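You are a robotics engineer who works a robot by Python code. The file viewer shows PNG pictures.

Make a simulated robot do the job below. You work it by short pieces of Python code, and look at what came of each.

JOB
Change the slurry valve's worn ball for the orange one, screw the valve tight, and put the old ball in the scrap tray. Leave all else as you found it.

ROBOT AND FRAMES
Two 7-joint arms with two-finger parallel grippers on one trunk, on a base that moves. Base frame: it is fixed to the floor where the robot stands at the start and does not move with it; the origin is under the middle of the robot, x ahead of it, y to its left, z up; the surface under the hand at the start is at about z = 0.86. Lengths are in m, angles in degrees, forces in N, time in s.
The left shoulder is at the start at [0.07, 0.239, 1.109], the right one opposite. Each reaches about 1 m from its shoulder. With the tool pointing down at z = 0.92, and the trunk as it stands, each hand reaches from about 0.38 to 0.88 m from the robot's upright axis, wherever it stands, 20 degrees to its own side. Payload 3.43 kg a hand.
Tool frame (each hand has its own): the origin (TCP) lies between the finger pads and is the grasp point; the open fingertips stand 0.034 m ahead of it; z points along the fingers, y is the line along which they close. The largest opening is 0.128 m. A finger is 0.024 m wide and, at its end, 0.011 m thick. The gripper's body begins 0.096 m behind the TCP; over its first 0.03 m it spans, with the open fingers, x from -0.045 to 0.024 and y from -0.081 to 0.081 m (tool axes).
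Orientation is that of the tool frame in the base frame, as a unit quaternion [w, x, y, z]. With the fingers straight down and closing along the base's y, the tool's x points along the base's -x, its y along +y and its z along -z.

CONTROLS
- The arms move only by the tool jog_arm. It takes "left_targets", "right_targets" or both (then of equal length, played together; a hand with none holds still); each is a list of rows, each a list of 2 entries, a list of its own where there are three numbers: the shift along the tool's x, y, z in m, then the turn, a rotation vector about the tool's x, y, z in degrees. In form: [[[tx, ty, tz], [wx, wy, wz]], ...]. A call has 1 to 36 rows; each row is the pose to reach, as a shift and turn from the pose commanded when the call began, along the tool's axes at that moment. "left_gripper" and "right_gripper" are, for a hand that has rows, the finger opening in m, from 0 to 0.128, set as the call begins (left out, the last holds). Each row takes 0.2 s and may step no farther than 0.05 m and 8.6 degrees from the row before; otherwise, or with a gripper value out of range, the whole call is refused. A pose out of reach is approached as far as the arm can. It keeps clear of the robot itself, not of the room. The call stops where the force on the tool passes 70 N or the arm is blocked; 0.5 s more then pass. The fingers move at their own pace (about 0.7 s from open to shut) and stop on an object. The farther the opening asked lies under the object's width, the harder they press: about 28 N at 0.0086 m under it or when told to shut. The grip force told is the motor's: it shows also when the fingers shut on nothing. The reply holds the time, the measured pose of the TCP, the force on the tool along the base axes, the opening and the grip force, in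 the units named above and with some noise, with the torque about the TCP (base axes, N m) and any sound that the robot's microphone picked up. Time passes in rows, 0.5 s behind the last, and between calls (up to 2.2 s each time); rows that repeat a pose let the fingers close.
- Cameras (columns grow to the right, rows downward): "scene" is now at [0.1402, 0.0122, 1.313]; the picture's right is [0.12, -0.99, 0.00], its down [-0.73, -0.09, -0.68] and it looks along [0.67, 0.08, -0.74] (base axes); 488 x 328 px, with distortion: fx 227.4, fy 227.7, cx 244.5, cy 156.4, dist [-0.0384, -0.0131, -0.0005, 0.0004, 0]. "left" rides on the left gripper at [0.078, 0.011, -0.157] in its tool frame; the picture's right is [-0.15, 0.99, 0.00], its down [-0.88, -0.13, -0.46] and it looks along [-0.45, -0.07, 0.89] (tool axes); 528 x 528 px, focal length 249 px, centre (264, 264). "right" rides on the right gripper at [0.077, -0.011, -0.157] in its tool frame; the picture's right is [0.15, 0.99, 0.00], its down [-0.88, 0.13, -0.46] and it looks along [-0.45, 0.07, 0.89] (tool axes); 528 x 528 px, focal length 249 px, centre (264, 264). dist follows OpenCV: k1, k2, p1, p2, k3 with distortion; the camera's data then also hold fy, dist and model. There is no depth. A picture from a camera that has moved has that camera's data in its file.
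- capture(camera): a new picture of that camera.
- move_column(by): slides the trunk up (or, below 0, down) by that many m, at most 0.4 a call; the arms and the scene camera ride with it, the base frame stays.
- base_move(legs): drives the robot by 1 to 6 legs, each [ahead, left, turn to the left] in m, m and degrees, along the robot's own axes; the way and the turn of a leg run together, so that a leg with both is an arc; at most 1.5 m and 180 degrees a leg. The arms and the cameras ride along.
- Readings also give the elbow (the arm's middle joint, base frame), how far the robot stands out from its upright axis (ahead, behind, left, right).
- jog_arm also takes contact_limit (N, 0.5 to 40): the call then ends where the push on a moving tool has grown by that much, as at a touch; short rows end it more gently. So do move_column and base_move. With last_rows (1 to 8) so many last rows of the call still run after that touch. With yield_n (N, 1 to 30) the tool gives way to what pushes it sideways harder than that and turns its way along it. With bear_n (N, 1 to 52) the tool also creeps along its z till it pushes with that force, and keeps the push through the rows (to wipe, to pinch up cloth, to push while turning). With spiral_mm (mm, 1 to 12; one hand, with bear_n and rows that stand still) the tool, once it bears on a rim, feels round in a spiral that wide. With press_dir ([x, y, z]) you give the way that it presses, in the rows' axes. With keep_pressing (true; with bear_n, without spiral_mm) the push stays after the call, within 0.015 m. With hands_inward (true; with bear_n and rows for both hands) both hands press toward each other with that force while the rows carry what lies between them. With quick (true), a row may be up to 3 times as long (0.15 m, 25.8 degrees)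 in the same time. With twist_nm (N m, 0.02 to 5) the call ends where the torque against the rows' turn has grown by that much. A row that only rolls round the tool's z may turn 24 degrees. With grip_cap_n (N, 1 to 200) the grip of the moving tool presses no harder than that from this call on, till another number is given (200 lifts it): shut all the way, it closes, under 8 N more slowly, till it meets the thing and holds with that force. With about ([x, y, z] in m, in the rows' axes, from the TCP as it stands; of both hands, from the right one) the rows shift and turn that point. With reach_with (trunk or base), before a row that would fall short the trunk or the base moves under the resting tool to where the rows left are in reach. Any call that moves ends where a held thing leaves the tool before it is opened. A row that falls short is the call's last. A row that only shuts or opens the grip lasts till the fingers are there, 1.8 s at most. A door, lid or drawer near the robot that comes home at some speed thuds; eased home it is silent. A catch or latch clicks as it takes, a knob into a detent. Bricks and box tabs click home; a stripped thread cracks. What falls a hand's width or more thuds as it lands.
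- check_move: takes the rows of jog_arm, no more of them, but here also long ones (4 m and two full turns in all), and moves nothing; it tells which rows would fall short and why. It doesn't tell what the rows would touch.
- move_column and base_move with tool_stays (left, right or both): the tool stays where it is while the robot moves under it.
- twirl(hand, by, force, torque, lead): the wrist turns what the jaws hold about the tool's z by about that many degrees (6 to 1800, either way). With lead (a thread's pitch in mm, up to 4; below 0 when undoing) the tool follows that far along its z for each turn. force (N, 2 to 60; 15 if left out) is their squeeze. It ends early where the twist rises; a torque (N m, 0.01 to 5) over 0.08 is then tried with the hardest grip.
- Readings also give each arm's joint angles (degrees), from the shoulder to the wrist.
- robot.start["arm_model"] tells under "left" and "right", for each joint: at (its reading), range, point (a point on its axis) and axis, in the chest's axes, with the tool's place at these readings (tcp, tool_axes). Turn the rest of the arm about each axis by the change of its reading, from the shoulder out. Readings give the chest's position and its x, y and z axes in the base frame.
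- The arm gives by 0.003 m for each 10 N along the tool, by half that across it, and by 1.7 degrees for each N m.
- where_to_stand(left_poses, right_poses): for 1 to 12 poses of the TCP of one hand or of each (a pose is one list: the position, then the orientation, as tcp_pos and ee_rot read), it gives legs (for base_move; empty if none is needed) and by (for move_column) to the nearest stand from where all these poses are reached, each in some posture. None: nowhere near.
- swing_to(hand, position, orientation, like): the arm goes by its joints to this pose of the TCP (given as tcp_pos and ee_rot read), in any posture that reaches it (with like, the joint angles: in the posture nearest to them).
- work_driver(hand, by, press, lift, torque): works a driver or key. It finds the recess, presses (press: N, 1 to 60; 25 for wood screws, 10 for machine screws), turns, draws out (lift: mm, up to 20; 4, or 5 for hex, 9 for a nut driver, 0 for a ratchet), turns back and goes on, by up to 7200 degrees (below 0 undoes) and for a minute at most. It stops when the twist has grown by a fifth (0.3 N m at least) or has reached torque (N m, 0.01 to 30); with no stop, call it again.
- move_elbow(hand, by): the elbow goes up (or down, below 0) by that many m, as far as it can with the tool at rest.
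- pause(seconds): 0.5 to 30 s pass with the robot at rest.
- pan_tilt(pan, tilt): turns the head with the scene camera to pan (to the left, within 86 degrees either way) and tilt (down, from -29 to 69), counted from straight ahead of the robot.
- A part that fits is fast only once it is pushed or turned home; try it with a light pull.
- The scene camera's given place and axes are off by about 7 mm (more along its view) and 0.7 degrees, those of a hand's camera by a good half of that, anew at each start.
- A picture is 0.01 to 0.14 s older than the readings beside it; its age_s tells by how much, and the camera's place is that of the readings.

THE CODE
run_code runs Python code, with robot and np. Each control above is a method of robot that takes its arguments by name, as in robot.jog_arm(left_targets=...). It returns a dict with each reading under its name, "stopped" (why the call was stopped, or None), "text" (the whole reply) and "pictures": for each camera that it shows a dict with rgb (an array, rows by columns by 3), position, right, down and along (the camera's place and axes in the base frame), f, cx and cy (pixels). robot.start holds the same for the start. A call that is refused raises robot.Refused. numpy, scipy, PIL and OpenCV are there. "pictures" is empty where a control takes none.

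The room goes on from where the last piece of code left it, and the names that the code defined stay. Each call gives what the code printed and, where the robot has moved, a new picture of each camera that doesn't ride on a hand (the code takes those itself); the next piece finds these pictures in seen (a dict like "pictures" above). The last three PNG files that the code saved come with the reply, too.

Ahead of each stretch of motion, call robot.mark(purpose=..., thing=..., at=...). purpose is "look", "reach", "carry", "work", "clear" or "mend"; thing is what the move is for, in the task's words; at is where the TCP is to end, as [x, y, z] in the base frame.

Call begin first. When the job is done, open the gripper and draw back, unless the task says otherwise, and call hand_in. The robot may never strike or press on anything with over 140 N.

Request:
begin()

```text
The code runs in /workdir/runs/start0.
time_s: 0.0
left_tcp_pos: [0.5864, 0.4059, 1.1156]
left_ee_rot: [0.0, 0.0, 1.0, -0.001]
left_force: [-0.9, 1.2, 0.3]
left_ft_torque: [0.0, 0.04, -0.01]
left_width: 0.1277
left_grip_force: 0.0
left_joint angles: [108.8, 54.5, -79.6, 90.1, -78.1, 115.3, -140.7]
left_elbow: [0.3277, 0.5676, 1.2037]
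right_tcp_pos: [0.6017, -0.0328, 1.2034]
right_ee_rot: [0.0, 0.001, 1.0, 0.0]
right_force: [0.0, -0.3, 0.2]
right_ft_torque: [0.01, 0.02, -0.02]
right_width: 0.1281
right_grip_force: 0.1
right_joint angles: [113.9, 12.5, -74.6, 73.2, -71.8, 115.2, -111.9]
right_elbow: [0.4546, -0.3001, 1.2887]
trunk travel left (down, up): [-0.59, 0.35]
robot x, y, heading: [-0.0005, 0.0025, 0.1]
stands out: [0.654, 0.299, 0.649, 0.381]
chest position: [0.0046, 0.0018, 1.1091]
chest axes: [[1.0, 0.0, -0.0043], [0.0, 1.0, -0.0014], [0.0043, 0.0014, 1.0]]
head pan, tilt: [7.0, 47.1]
at 0 s; pictures: scene
```

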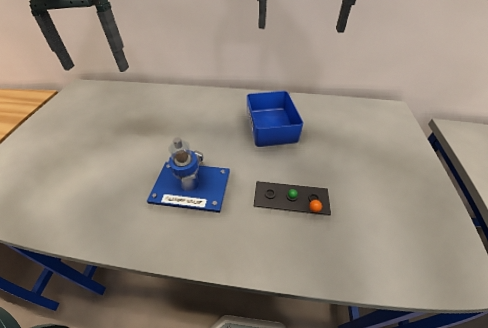

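```python
from PIL import Image
import json
print(robot.start.keys())
print(robot.start['arm_model'])
def save(p,name,scale=1,box=None):
    im=Image.fromarray(p['rgb'])
    if box: im=im.crop(box)
    if scale!=1: im=im.resize((int(im.width*scale),int(im.height*scale)),Image.LANCZOS)
    im.save(name)
P={}
for c in ['scene','left','right']:
    r=robot.capture(camera=c)
    P[c]=r['pictures'][c]
    print({k:v for k,v in P[c].items() if k!='rgb'})
save(P['scene'],'s.png',6,(130,80,350,230))
save(P['left'],'l.png',2)
save(P['right'],'r.png',2)
```

```text
dict_keys(['stopped', 'text', 'time_s', 'left_tcp_pos', 'left_ee_rot', 'left_force', 'left_ft_torque', 'left_width', 'left_grip_force', 'left_joint angles', 'left_elbow', 'right_tcp_pos', 'right_ee_rot', 'right_force', 'right_ft_torque', 'right_width', 'right_grip_force', 'right_joint angles', 'right_elbow', 'trunk travel left (down, up)', 'robot x, y, heading', 'stands out', 'chest position', 'chest axes', 'head pan, tilt', 'pictures', 'arm_model'])
{'left': {'at': [108.82, 54.48, -79.58, 90.05, -78.14, 115.29, -140.73], 'range': [[-66.0, 170.0], [-23.0, 147.0], [-147.0, 147.0], [2.0, 144.0], [-164.0, 164.0], [-115.0, 115.0], [-172.0, 172.0]], 'point': [[0.0652, 0.1617, 0.0009], [0.0652, 0.2379, 0.001], [0.1358, 0.3424, 0.0255], [0.3232, 0.5677, 0.0969], [0.4162, 0.5326, 0.1496], [0.5758, 0.4015, 0.2483], [0.5762, 0.4016, 0.1933]], 'axis': [[0.0, -1.0, -0.0014], [-0.3266, -0.0014, 0.9452], [-0.5491, -0.8136, -0.1909], [0.4604, -0.1038, -0.8816], [-0.697, 0.5728, -0.4314], [0.6327, 0.7744, 0.0061], [-0.0075, -0.0018, 1.0]], 'slides': [False, False, False, False, False, False, False], 'tcp': [0.5775, 0.4019, 0.0123], 'tool_axes': [[-1.0, -0.0004, -0.0075], [-0.0004, 1.0, 0.0018], [0.0075, 0.0018, -1.0]]}, 'right': {'at':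 [113.92, 12.46, -74.62, 73.22, -71.85, 115.17, -111.89], 'range': [[-66.0, 170.0], [-23.0, 147.0], [-147.0, 147.0], [2.0, 144.0], [-164.0, 164.0], [-115.0, 115.0], [-172.0, 172.0]], 'point': [[0.0652, -0.1649, 0.0004], [0.0652, -0.241, 0.0003], [0.1797, -0.2688, 0.0516], [0.4495, -0.303, 0.1821], [0.5127, -0.2283, 0.2378], [0.5893, -0.0364, 0.3362], [0.5898, -0.0362, 0.2812]], 'axis': [[0.0, -1.0, -0.0014], [0.4094, 0.0013, -0.9124], [0.8909, -0.2163, 0.3994], [-0.4469, -0.2603, 0.8559], [0.335, 0.8385, 0.4299], [-0.9274, 0.3739, -0.0066], [0.008, 0.0022, -1.0]], 'slides': [False, False, False, False, False, False, False], 'tcp': [0.5912, -0.0359, 0.1002], 'tool_axes': [[-1.0, 0.0011, -0.008], [0.0011, 1.0, 0.0022], [0.008, 0.0022, -1.0]]}}
{'position': array([0.1402, 0.0122, 1.313 ]), 'right': array([ 1.221e-01, -9.925e-01,  9.000e-04]), 'down': array([-0.7299, -0.0904, -0.6775]), 'along': array([ 0.6725,  0.0821, -0.7355]), 'f': 227.4, 'cx': 244.5, 'cy': 156.4, 'fy': 227.7, 'dist': array([-0.0384, -0.0131, -0.0005,  0.0004,  0.    ]), 'model': 'radial', 'age_s': 0.116}
{'position': array([0.5101, 0.4162, 1.2712]), 'right': array([ 0.1452,  0.9894, -0.0012]), 'down': array([ 0.8812, -0.1288,  0.455 ]), 'along': array([ 0.4499, -0.0672, -0.8906]), 'f': 248.9, 'cx': 264.0, 'cy': 264.0, 'age_s': 0.113}
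{'position': array([ 0.5245, -0.044 ,  1.3608]), 'right': array([-1.466e-01,  9.892e-01, -8.000e-04]), 'down': array([0.8806, 0.1309, 0.4556]), 'along': array([ 0.4507,  0.0661, -0.8902]), 'f': 248.9, 'cx': 264.0, 'cy': 264.0, 'age_s': 0.118}
at 0 s; pictures: s.png, l.png, r.png
```

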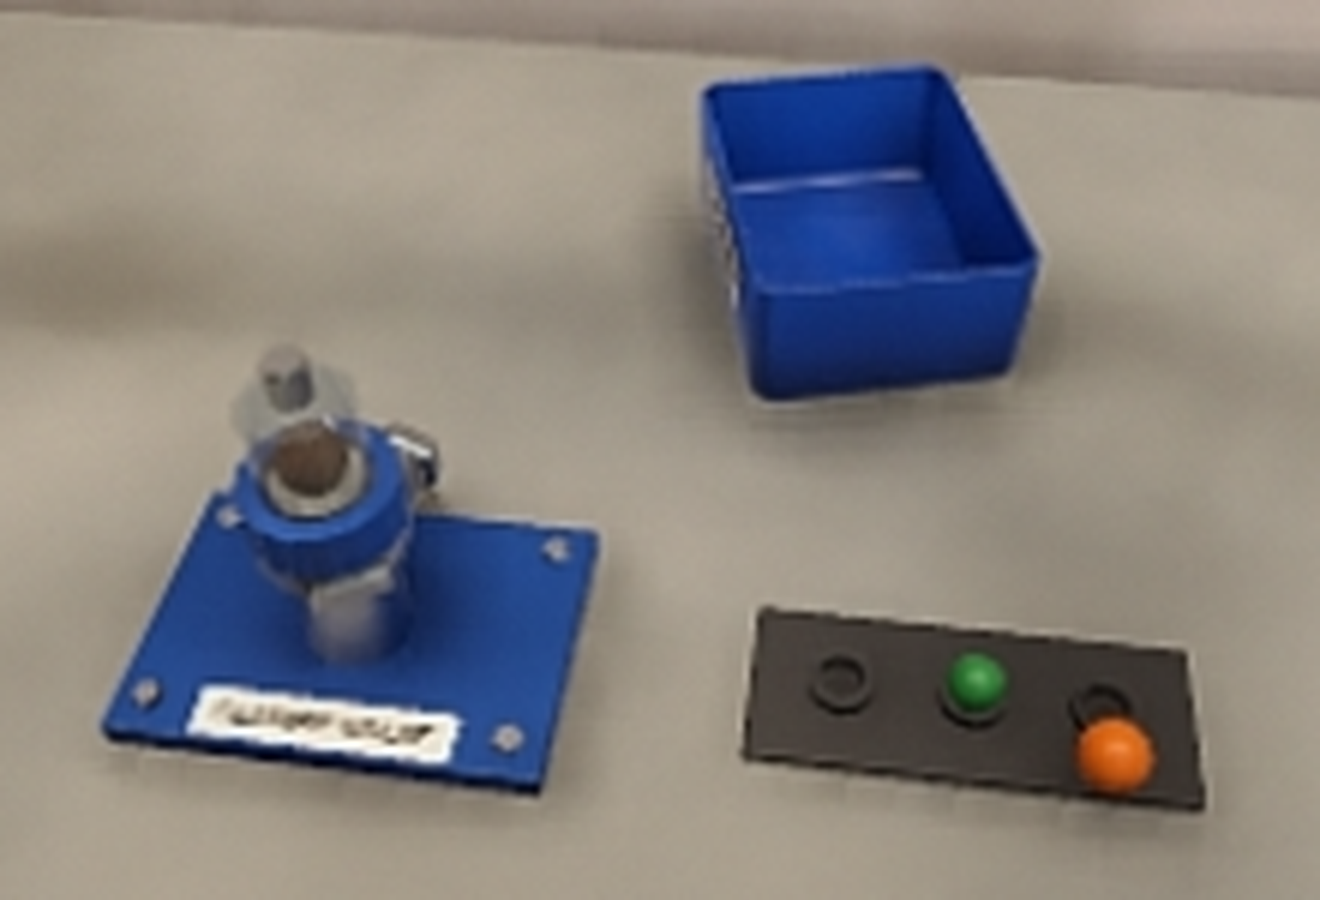

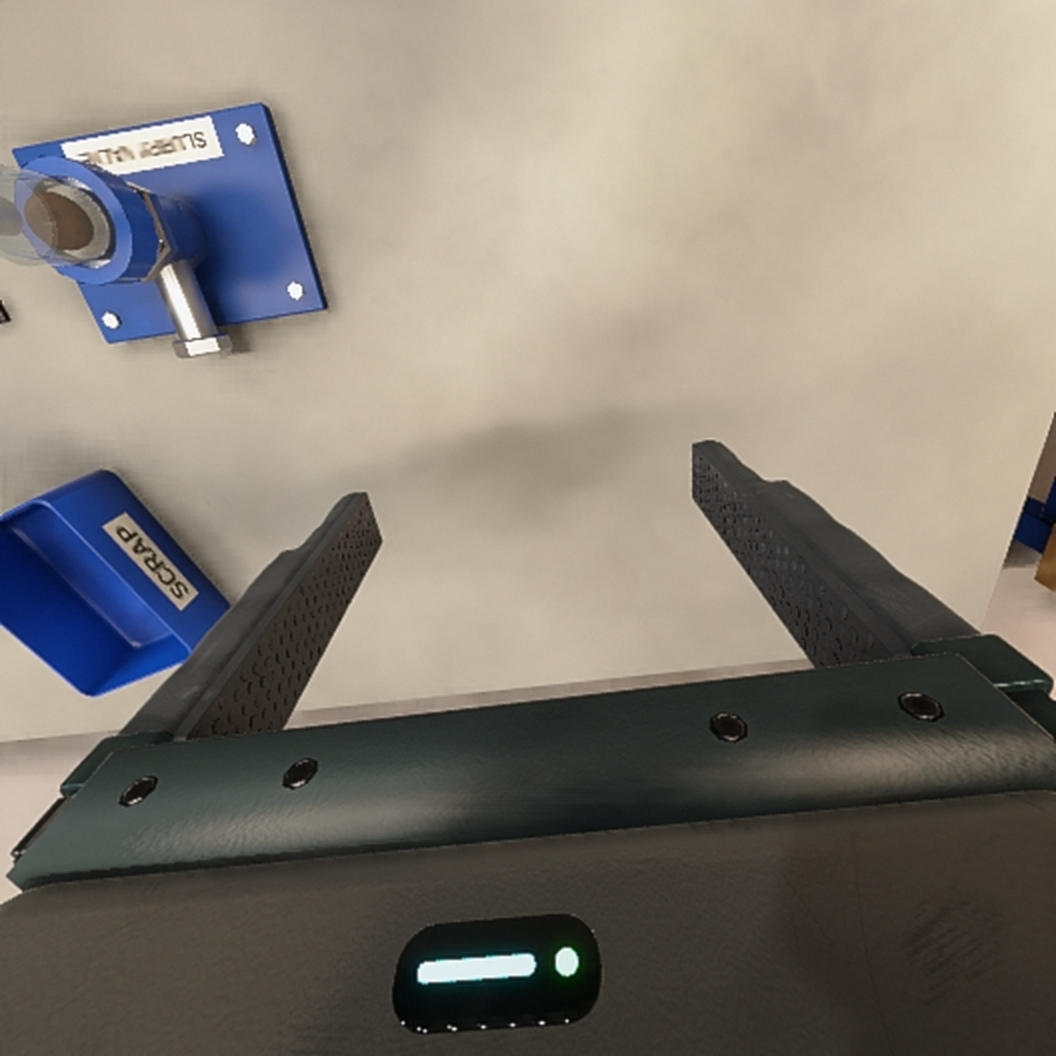

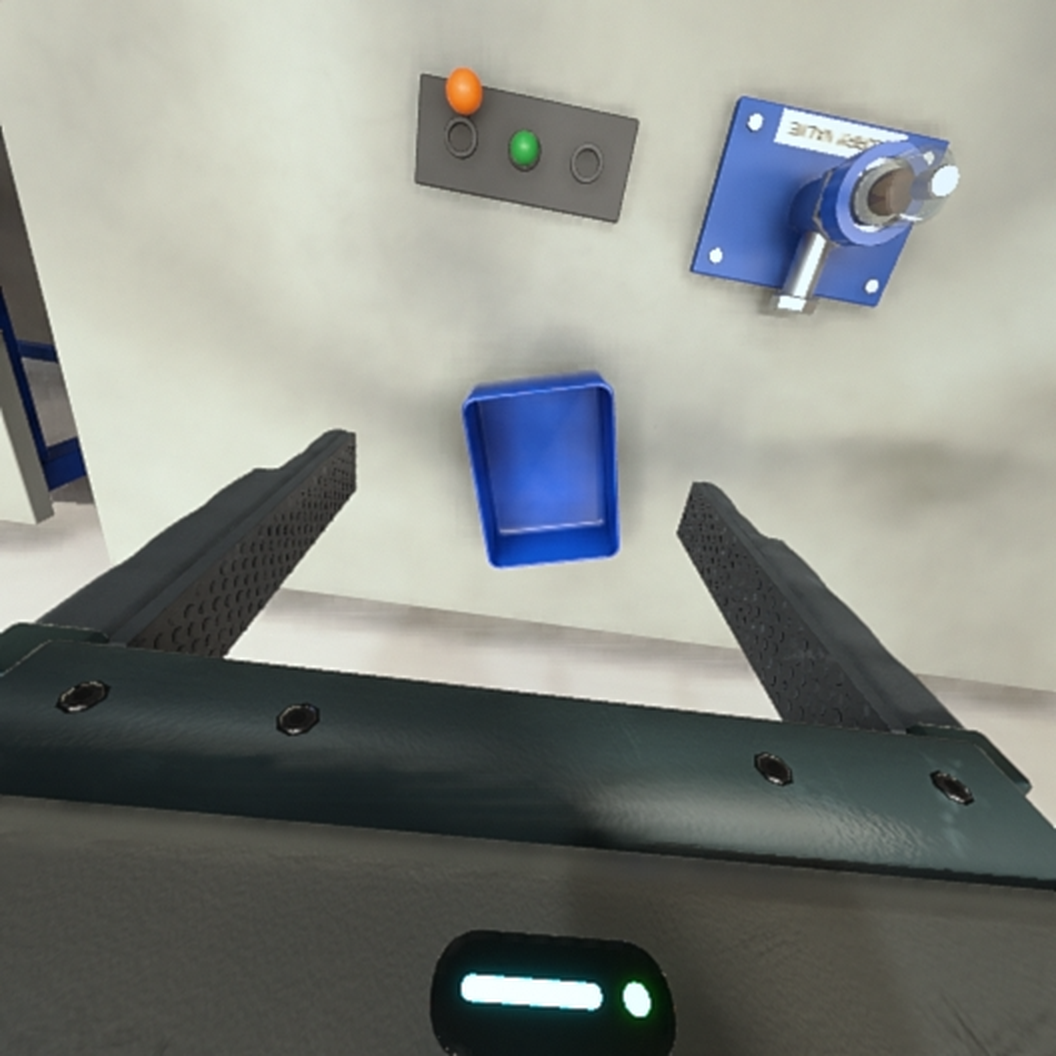

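```python
import cv2
def cap(c,n=6):
    acc=[];p=None
    for i in range(n):
        p=robot.capture(camera=c)['pictures'][c]; acc.append(p['rgb'].astype(float))
    p=dict(p); p['rgb']=np.clip(np.mean(acc,0)+.5,0,255).astype(np.uint8); return p
for c in P: P[c]=cap(c)
P0=dict(P)
def zoom(p,name,box,s,grid=10):
    from PIL import ImageDraw
    im=Image.fromarray(p['rgb']).crop(box); im=im.resize((im.width*s,im.height*s),Image.BICUBIC)
    d=ImageDraw.Draw(im)
    for x in range((box[0]//grid+1)*grid,box[2],grid):
        X=(x-box[0]+.5)*s; d.line([X,0,X,8],fill=(255,0,0)); d.text((X+2,8),str(x),fill=(255,0,0))
    for y in range((box[1]//grid+1)*grid,box[3],grid):
        Y=(y-box[1]+.5)*s; d.line([0,Y,8,Y],fill=(255,0,0)); d.text((10,Y-5),str(y),fill=(255,0,0))
    im.save(name)
zoom(P['scene'],'s.png',(140,125,240,220),11)
zoom(P['left'],'l.png',(0,40,170,190),7)
zoom(P['right'],'r.png',(335,35,495,170),8)
```

```text
at 0 s; pictures: s.png, l.png, r.png
```

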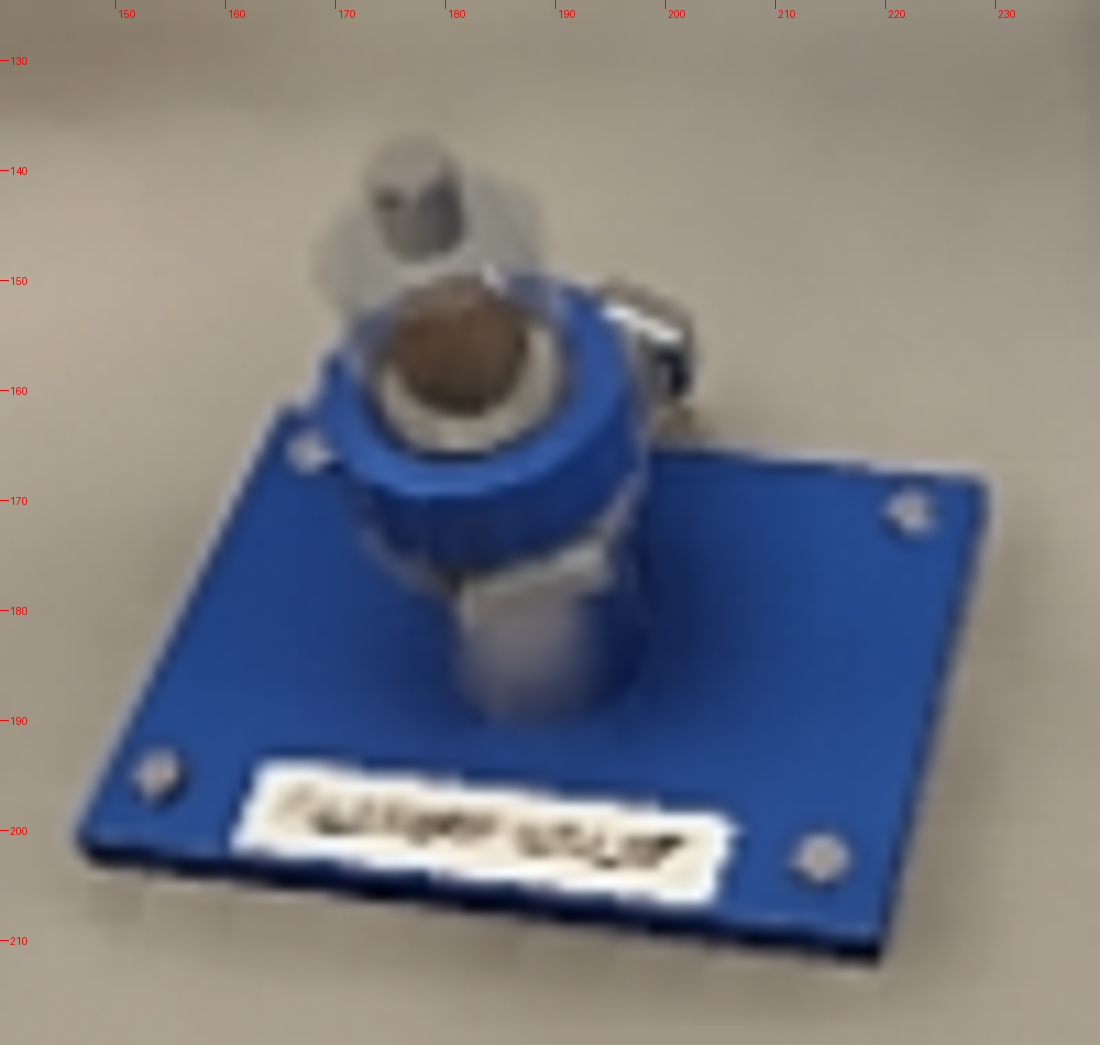

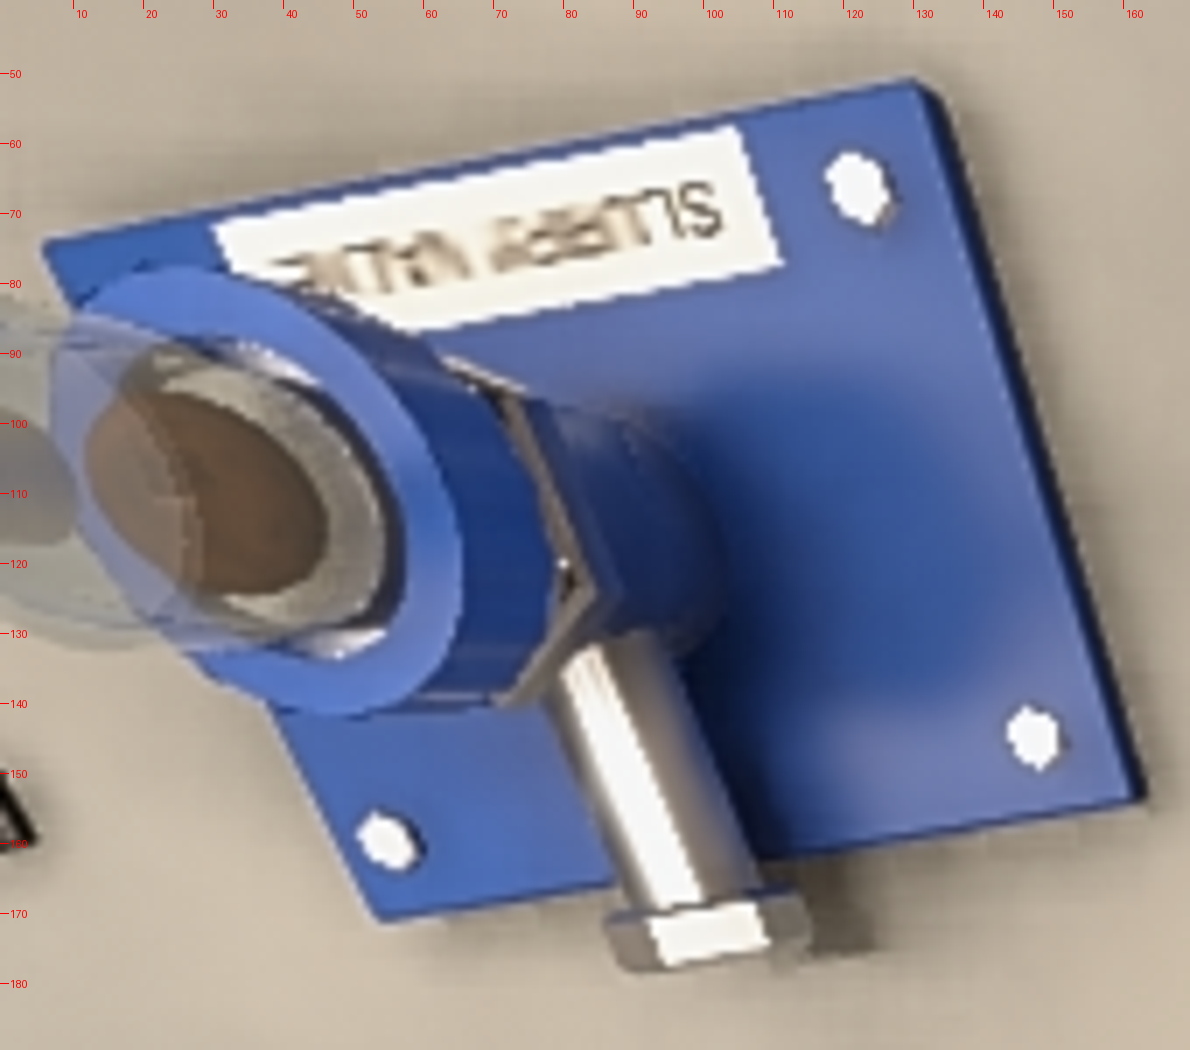

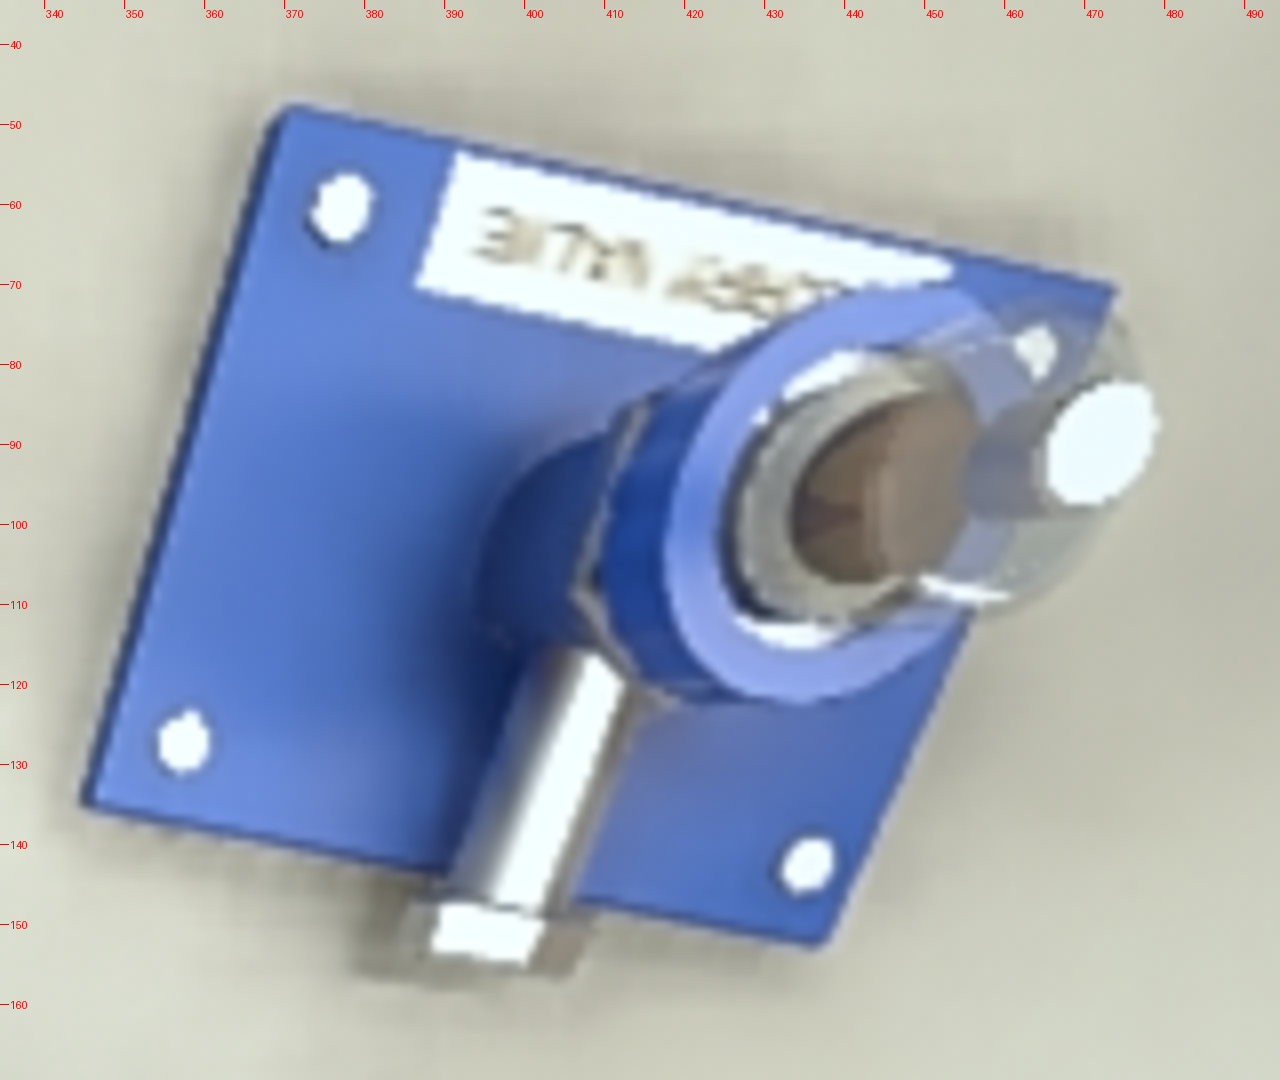

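```python
from scipy.spatial.transform import Rotation as Rot
from scipy.optimize import least_squares
np.set_printoptions(precision=4,suppress=True,linewidth=150)
def Rc(p): return np.array([p['right'],p['down'],p['along']],float).T
def ray(p,u,v):
    if 'dist' in p:
        K=np.array([[p['f'],0,p['cx']],[0,p['fy'],p['cy']],[0,0,1.]])
        x,y=cv2.undistortPoints(np.array([[[u,v]]],float),K,np.array(p['dist']))[0,0]
    else: x,y=(u-p['cx'])/p['f'],(v-p['cy'])/p['f']
    d=Rc(p)@np.array([x,y,1]); return np.array(p['position'],float),d/np.linalg.norm(d)
def proj(p,X):
    X=np.atleast_2d(X); c=(X-p['position'])@Rc(p); x=c[:,0]/c[:,2]; y=c[:,1]/c[:,2]
    if 'dist' in p:
        k1,k2,p1,p2,k3=p['dist']; r2=x*x+y*y; g=1+k1*r2+k2*r2**2+k3*r2**3
        x,y=x*g+2*p1*x*y+p2*(r2+2*x*x), y*g+p1*(r2+2*y*y)+2*p2*x*y
    return np.c_[p['cx']+p['f']*x,p['cy']+p.get('fy',p['f'])*y]
def tri(obs):
    A=np.zeros((3,3));b=np.zeros(3)
    for p,uv in obs:
        o,d=ray(p,*uv); M=np.eye(3)-np.outer(d,d); A+=M;b+=M@o
    X=np.linalg.solve(A,b); return X,[ (proj(p,X)[0]-uv).round(1).tolist() for p,uv in obs]
def onz(p,u,v,z):
    o,d=ray(p,u,v); return o+d*(z-o[2])/d[2]
pts={'cNL':dict(scene=(146.5,200.7),left=(130.5,51),right=(474,70.5)),
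'cNR':dict(scene=(220,209.5),left=(5.5,74.5),right=(370.5,47.3)),
'cFR':dict(scene=(229.3,168),left=(53.7,171.3),right=(346,135.3)),
'cFL':dict(scene=(165,161.3),left=(161,154),right=(437.5,153)),
'bNL':dict(scene=(153.7,194.7),left=(122,66.2),right=(464,78)),
'bNR':dict(scene=(214,202.3),right=(377.2,60.3)),
'bFR':dict(scene=(222.2,170.8),left=(55,159.7),right=(357.5,127.2)),
'bFL':dict(scene=(167.5,165.4),left=(147.2,144.8),right=(435.5,142.5)),
'noz':dict(scene=(177,140),right=(472,89.8)),
'ball':dict(scene=(181.5,156),left=(29,110),right=(445,95.5)),
'orange':dict(scene=(315.5,205.5),right=(231.7,45)),
'green':dict(scene=(292.3,193.2),right=(261.8,73.3))}
for k,o in pts.items():
    print(k,*tri([(P0[c],uv) for c,uv in o.items()]))
    if 'left' in o: print('    LR',*tri([(P0[c],uv) for c,uv in o.items() if c!='scene']))
zoom(P0['right'],'r.png',(195,20,335,125),8)
zoom(P0['scene'],'s.png',(240,165,340,225),11)
zoom(P0['right'],'r2.png',(215,170,335,295),8)
```

```text
cNL [0.386  0.266  0.8712] [[0.1, -1.6], [0.3, -5.0], [-3.2, 1.2]]
    LR [0.389  0.2657 0.8772] [[-1.3, -3.5], [-1.5, 2.6]]
cNR [0.3843 0.0959 0.872 ] [[-0.0, -1.3], [-1.4, -5.6], [-2.5, 2.7]]
    LR [0.3867 0.0968 0.8765] [[-2.9, -4.3], [-1.3, 3.8]]
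cFR [0.5044 0.0953 0.8705] [[0.1, -1.2], [-0.2, -4.0], [-1.5, 1.7]]
    LR [0.5057 0.096  0.8751] [[-1.6, -2.8], [-0.6, 2.6]]
cFL [0.506  0.2652 0.8715] [[0.4, -1.4], [0.9, -3.4], [-1.7, 0.5]]
    LR [0.5076 0.2645 0.877 ] [[-0.7, -2.0], [-0.6, 1.6]]
bNL [0.3998 0.2519 0.8774] [[0.3, -1.5], [-0.0, -5.7], [-3.1, 1.8]]
    LR [0.4025 0.2515 0.8829] [[-1.7, -4.1], [-1.8, 3.2]]
bNR [0.3952 0.112  0.8758] [[-0.4, -0.1], [-0.6, -0.2]]
bFR [0.4897 0.1099 0.8754] [[0.3, -1.3], [-0.0, -4.2], [-1.5, 1.6]]
    LR [0.4912 0.1102 0.88  ] [[-1.6, -2.9], [-0.7, 2.6]]
bFL [0.4909 0.2515 0.8753] [[0.6, -1.6], [1.0, -4.1], [-1.8, 0.6]]
    LR [0.4929 0.2506 0.8812] [[-0.9, -2.3], [-0.8, 1.9]]
noz [0.442  0.1827 1.0137] [[-1.2, -0.7], [-2.6, -0.4]]
ball [0.4449 0.1809 0.9688] [[0.3, -1.7], [-0.3, -6.3], [-3.1, 2.1]]
    LR [0.447  0.1809 0.9731] [[-2.8, -4.4], [-1.7, 3.5]]
orange [ 0.411  -0.11    0.8805] [[0.0, 0.0], [0.0, -0.0]]
green [ 0.4379 -0.0606  0.8791] [[0.0, 0.0], [0.0, -0.0]]
at 0 s; pictures: r.png, s.png, r2.png
```

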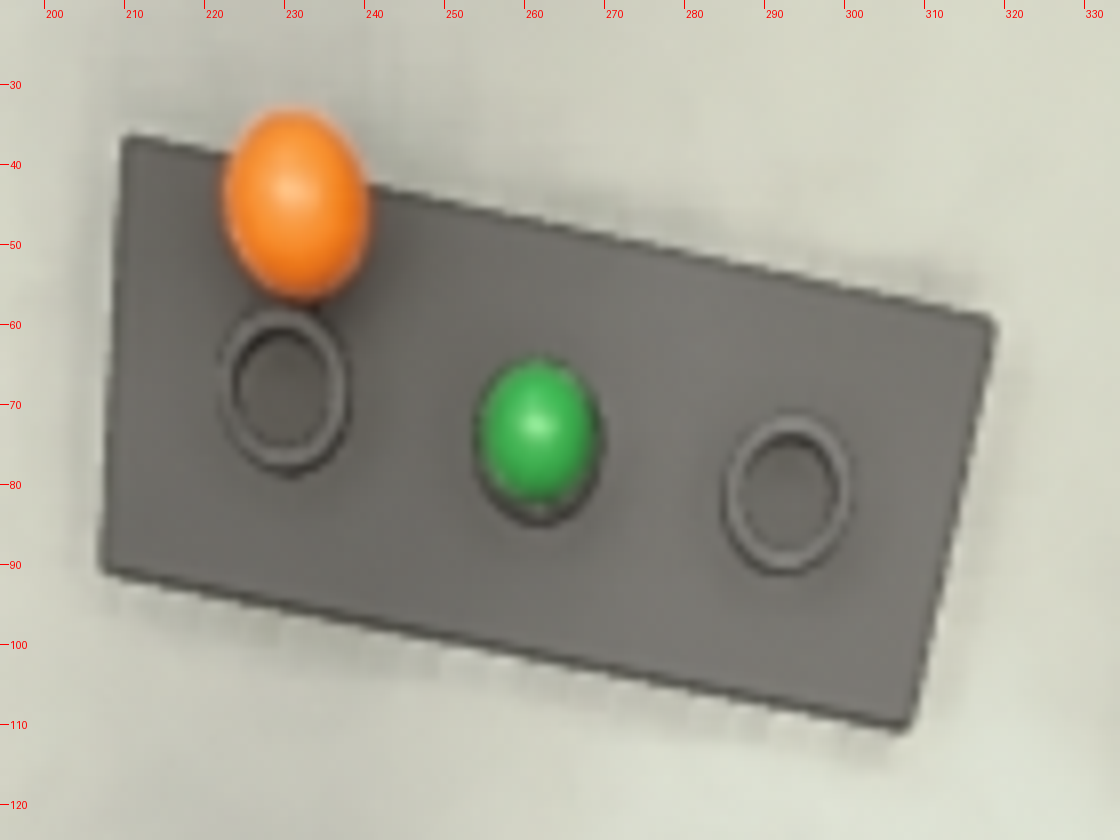

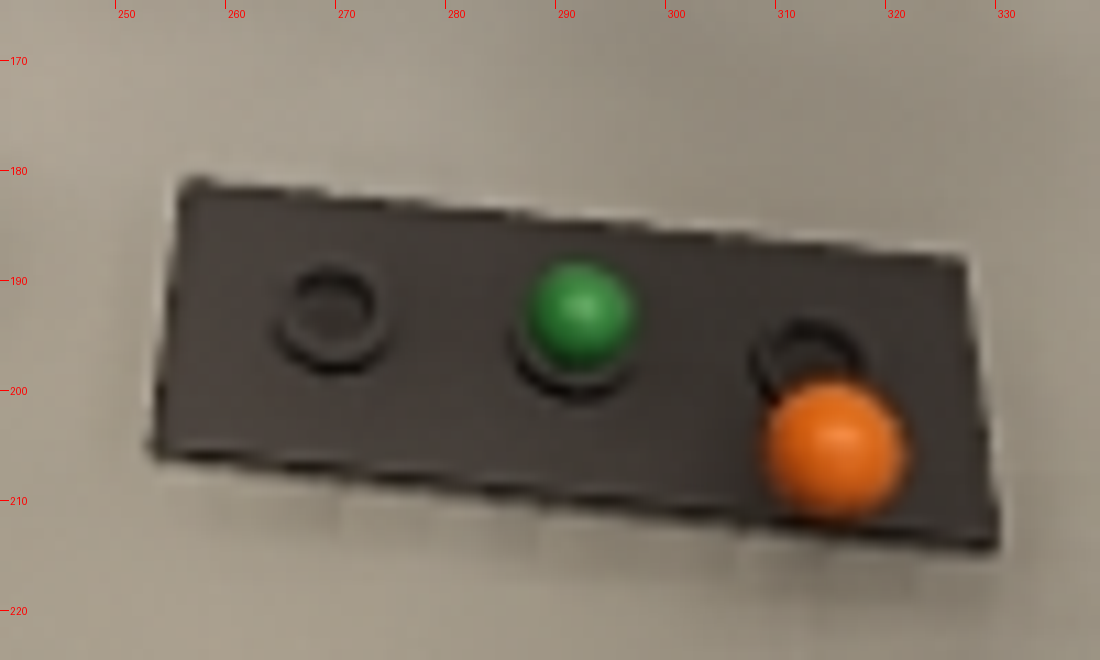

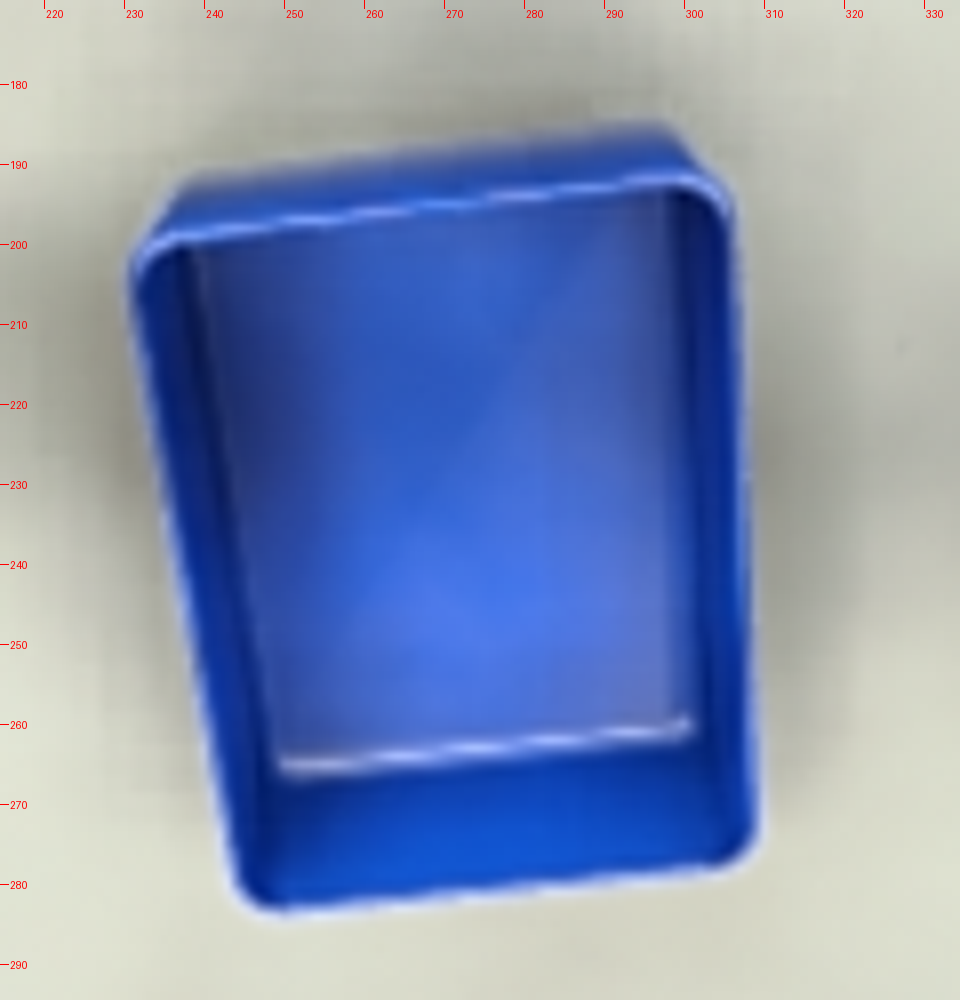

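```python
pts.update({'mNL':dict(scene=(253,205.3),right=(318.8,58.8)),'mNR':dict(scene=(330.3,213.5),right=(209.6,36.2)),
'mFR':dict(scene=(327,187.8),right=(206.8,91.2)),'mFL':dict(scene=(256,180.6),right=(308,111))})
def adj(p,d):
    q=dict(p); R=Rc(p); q['position']=np.array(p['position'])+R@d[:3]; R2=R@Rot.from_rotvec(d[3:]).as_matrix()
    q['right'],q['down'],q['along']=R2.T; return q
names=list(pts); X0=np.array([tri([(P0[c],uv) for c,uv in pts[k].items()])[0] for k in names])
cams=['scene','left','right']; sig={'scene':[.005,.005,.008]+[np.radians(.5)]*3,'left':[.003,.003,.004]+[np.radians(.3)]*3,'right':[.003,.003,.004]+[np.radians(.3)]*3}
def res(x):
    D=dict(zip(cams,x[:18].reshape(3,6))); X=dict(zip(names,x[18:].reshape(-1,3))); r=[]
    Q={c:adj(P0[c],D[c]) for c in cams}
    for c in cams: r+=list(D[c]/sig[c])
    for k in names:
        for c,uv in pts[k].items(): r+=list((proj(Q[c],X[k])[0]-uv)/.5)
    for grp in ['c','b','m']:
        zs=np.array([X[grp+s][2] for s in ['NL','NR','FR','FL']]); r+=list((zs-zs.mean())/.0005)
    return np.array(r)
s=least_squares(res,np.r_[np.zeros(18),X0.ravel()],x_scale=.001)
D=dict(zip(cams,s.x[:18].reshape(3,6)));print(s.cost)
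for c in cams: print(c,D[c][:3],np.degrees(D[c][3:]))
for k,X in zip(names,s.x[18:].reshape(-1,3)): print(k,X)
Q0={c:adj(P0[c],D[c]) for c in cams}
# nut top outer edge
edge={'left':[(6.5,95),(11,82),(24,77.3),(42,83),(56,95),(64,111),(65.5,122),(61,136),(47,141.7),(32,137)],
'right':[(417.6,102),(420,90),(428,79),(440,72),(450,70.5),(419,113),(425,120),(434,122.5),(445,119.5),(453,113.5)],
'scene':[(168.3,160),(171,166),(180,169.5),(190,167),(196,160),(195,153),(188,149.6)]}
def circ(c,r,z,n=360):
    t=np.linspace(0,2*np.pi,n); return np.c_[c[0]+r*np.cos(t),c[1]+r*np.sin(t),np.full(n,z)]
def rs(x):
    return [ (np.linalg.norm(onz(Q0[c],*uv,x[2])[:2]-x[:2])-x[3])*1000 for c in edge for uv in edge[c]]
s2=least_squares(rs,[.445,.181,.96,.03]); print(s2.x,np.round(s2.fun,1))
def overlay(p,name,box,s,curves):
    from PIL import ImageDraw
    zoom(p,name,box,s); im=Image.open(name); d=ImageDraw.Draw(im)
    for cv in curves:
        uv=(proj(p,cv)-box[:2]+.5)*s
        for a in uv[::4] if len(uv)>20 else uv: d.ellipse([a[0]-1,a[1]-1,a[0]+1,a[1]+1],fill=(255,255,0))
    im.save(name)
c=s2.x[:2];zt=s2.x[2];rn=s2.x[3]
cur=[circ(c,rn,zt),circ(c,rn,zt-.022),circ(c,.0205,zt),circ(c,.0205,zt+.035),circ(c,.008,zt+.053)]
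overlay(Q0['scene'],'s.png',(140,125,240,220),11,cur)
overlay(Q0['left'],'l.png',(0,40,170,190),7,cur)
overlay(Q0['right'],'r.png',(335,35,495,170),8,cur)
```

```text
8.4884992381537
scene [-0.0004 -0.0034 -0.001 ] [0.2245 0.2415 0.2009]
left [ 0.0003 -0.0019 -0.003 ] [ 0.0098 -0.2024  0.2318]
right [-0.0012  0.0006  0.0036] [-0.1262  0.1019 -0.2243]
cNL [0.3874 0.2647 0.8743]
cNR [0.3853 0.0952 0.8745]
cFR [0.5048 0.0942 0.8744]
cFL [0.5067 0.2632 0.8745]
bNL [0.401  0.2508 0.8795]
bNR [0.3997 0.1098 0.8792]
bFR [0.4903 0.1086 0.8792]
bFL [0.4919 0.2494 0.8791]
noz [0.4455 0.18   1.0172]
ball [0.4457 0.1794 0.9714]
orange [ 0.4157 -0.111   0.8816]
green [ 0.4424 -0.0618  0.8813]
mNL [0.4087 0.0233 0.8677]
mNR [ 0.4073 -0.1465  0.8678]
mFR [ 0.4768 -0.1475  0.8677]
mFL [0.4788 0.0226 0.8677]
[0.4461 0.1795 0.9619 0.0293] [ 0.2  0.8  0.1 -0.1  0.5 -0.1 -0.4 -0.1  0.1 -0.  -0.2  0.9  0.3 -0.9 -0.7  0.1 -0.1  0.1  0.5  0.7  0.6 -0.8 -0.2  0.3 -0.3 -0.1 -1.1]
at 0 s; pictures: s.png, l.png, r.png
```

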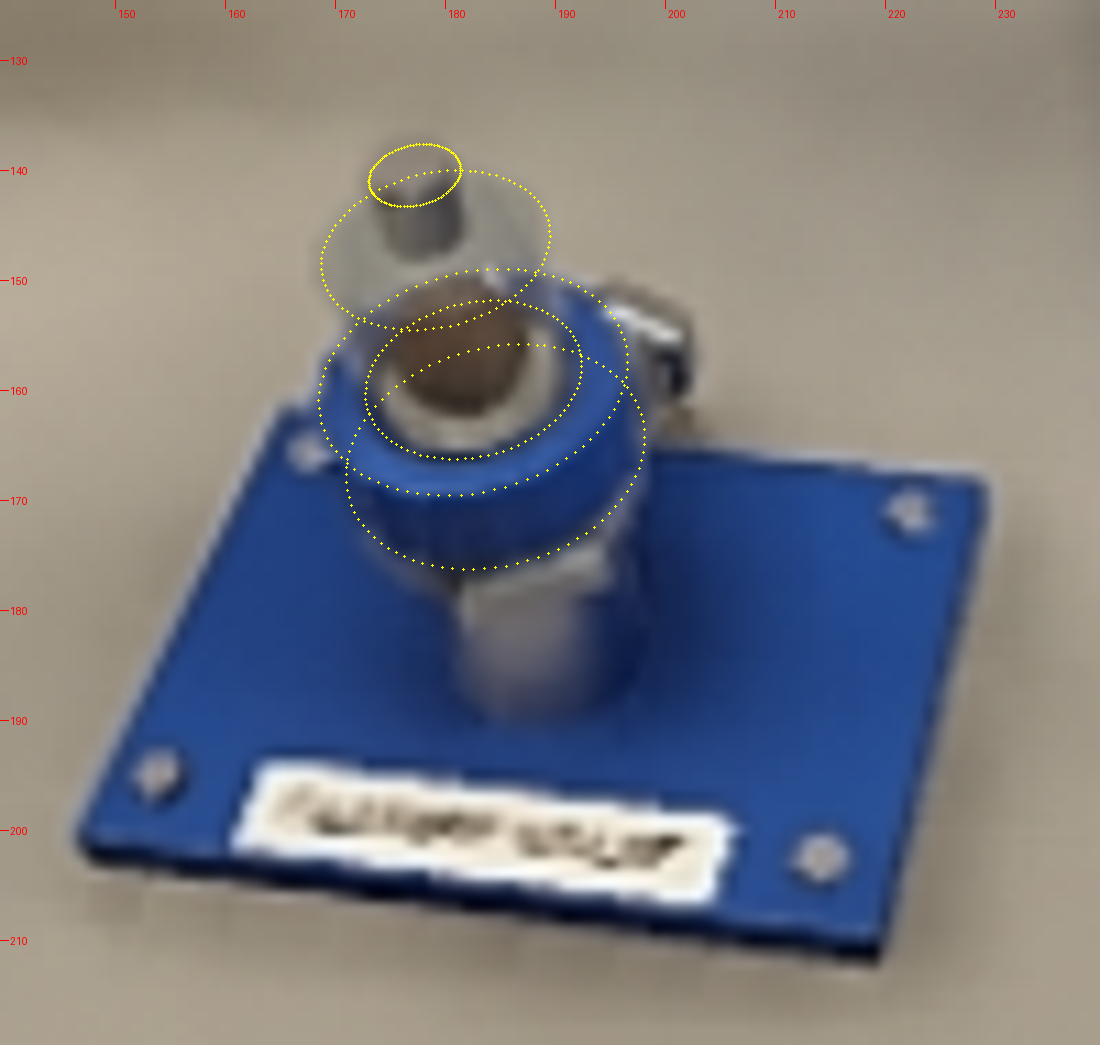

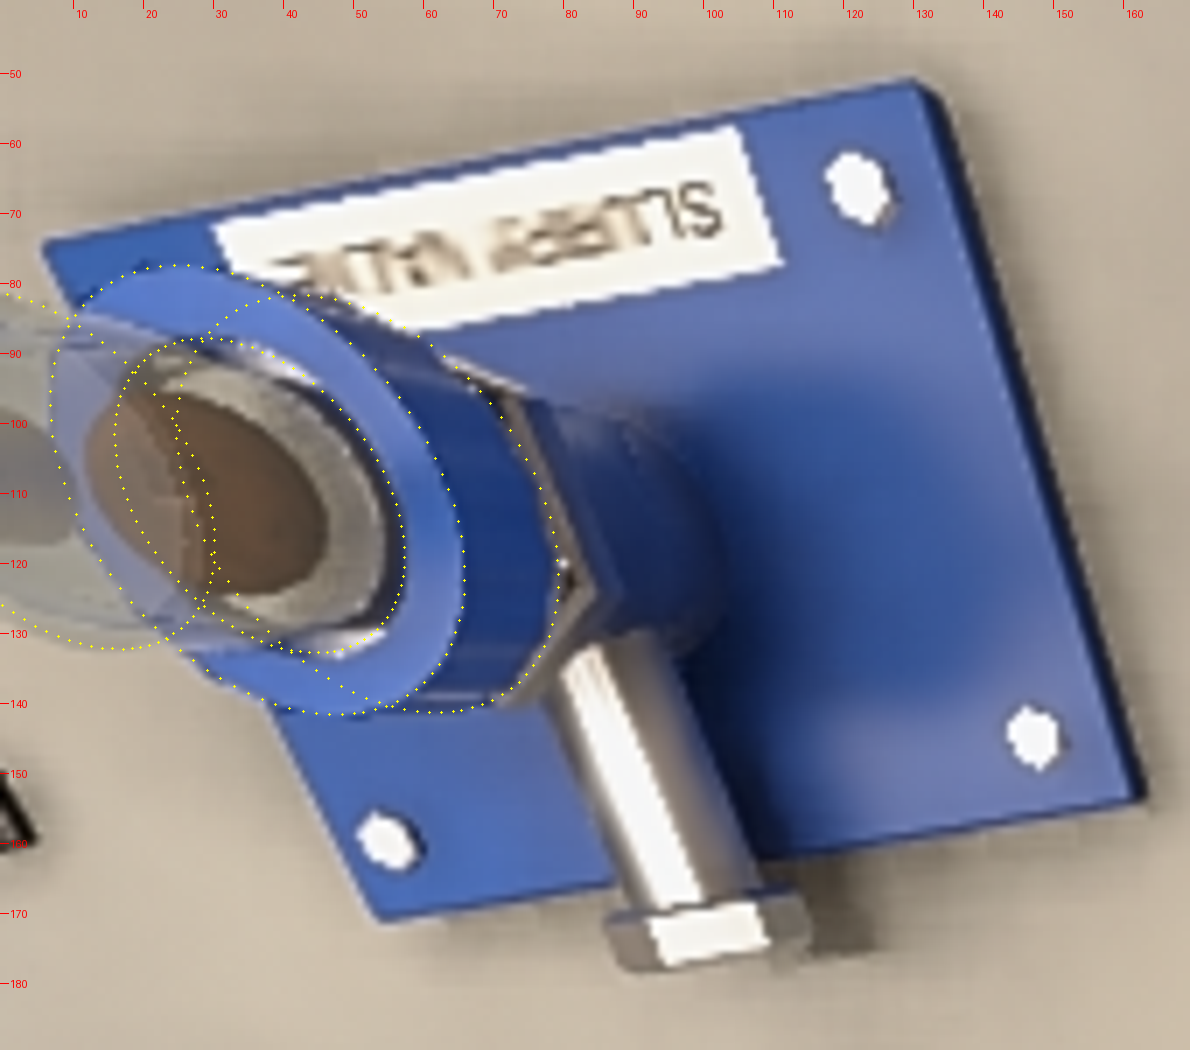

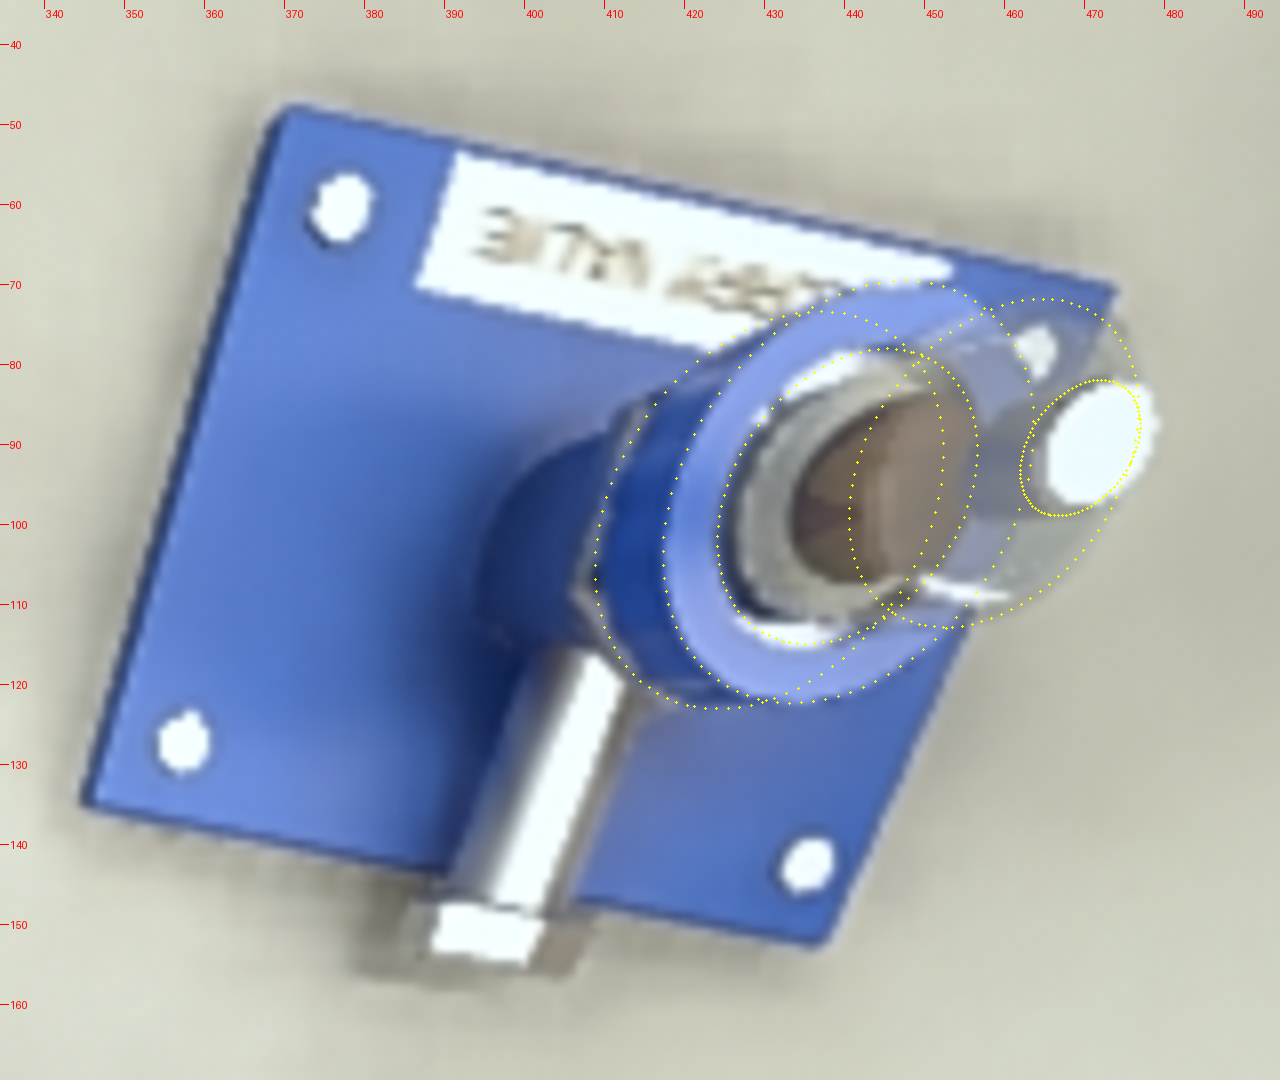

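```python
V=np.array([.4461,.1795])
def q2R(q): return Rot.from_quat([q[1],q[2],q[3],q[0]])
def R2q(R): x,y,z,w=R.as_quat(); return [w,x,y,z]
RD=q2R([0,0,1,0])
def down(yaw): return Rot.from_euler('z',yaw,degrees=True)*RD
last=robot.start
def pose(h,r=None):
    r=r or last; return np.array(r[h+'_tcp_pos']),q2R(r[h+'_ee_rot'])
def rel(p0,R0,p,R): return [R0.inv().apply(np.array(p)-p0).tolist(),np.degrees((R0.inv()*R).as_rotvec()).tolist()]
p0,R0=pose('left')
rows=[rel(p0,R0,[*V,1.08],down(0)),rel(p0,R0,[*V,.978],down(0))]+[rel(p0,R0,[*V,.978],down(a)) for a in (60,120,179,240,280)]
print(robot.check_move(left_targets=rows)['text'])
p0,R0=pose('right')
for yaw in (0,30,60):
    rows=[rel(p0,R0,[*V,1.08],down(yaw)),rel(p0,R0,[*V,.998],down(yaw)),rel(p0,R0,[*V,1.05],down(yaw)),rel(p0,R0,[.68,-.01,1.02],down(15)),rel(p0,R0,[.68,-.01,.91],down(15)),rel(p0,R0,[.68,-.01,1.02],down(15)),rel(p0,R0,[.416,-.111,.97],down(0)),rel(p0,R0,[.416,-.111,.908],down(0))]
    print(yaw,robot.check_move(right_targets=rows)['text'])
tr={'NL':dict(scene=(254.5,128),right=(305.5,191)),'NR':dict(scene=(303,123),right=(230,200)),'FR':dict(scene=(286.5,90.5),right=(244.5,284.5)),'FL':dict(scene=(246.5,94.3),right=(309.5,278))}
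for k,o in tr.items(): print(k,*tri([(Q0[c],uv) for c,uv in o.items()]))
```

```text
left hand would fall short: row 6, 7 (row 6: joint 6, 7 at its end (1 is at the shoulder); short by 0.002 m and 36.0 degrees; another posture of the arm reaches the last pose; with reach_with the robot looks for a place from which the rows are in reach)
0 every row is in reach
30 every row is in reach
60 every row is in reach
NL [0.5975 0.0376 0.933 ] [[0.8, 0.3], [1.2, 0.4]]
NR [ 0.6303 -0.0869  0.9361] [[0.2, 0.0], [0.3, 0.1]]
FR [ 0.7953 -0.0446  0.9317] [[-0.2, -0.0], [-0.3, -0.1]]
FL [0.7612 0.0804 0.9301] [[-0.5, -0.2], [-0.8, -0.3]]
at 0 s; pictures: scene
```

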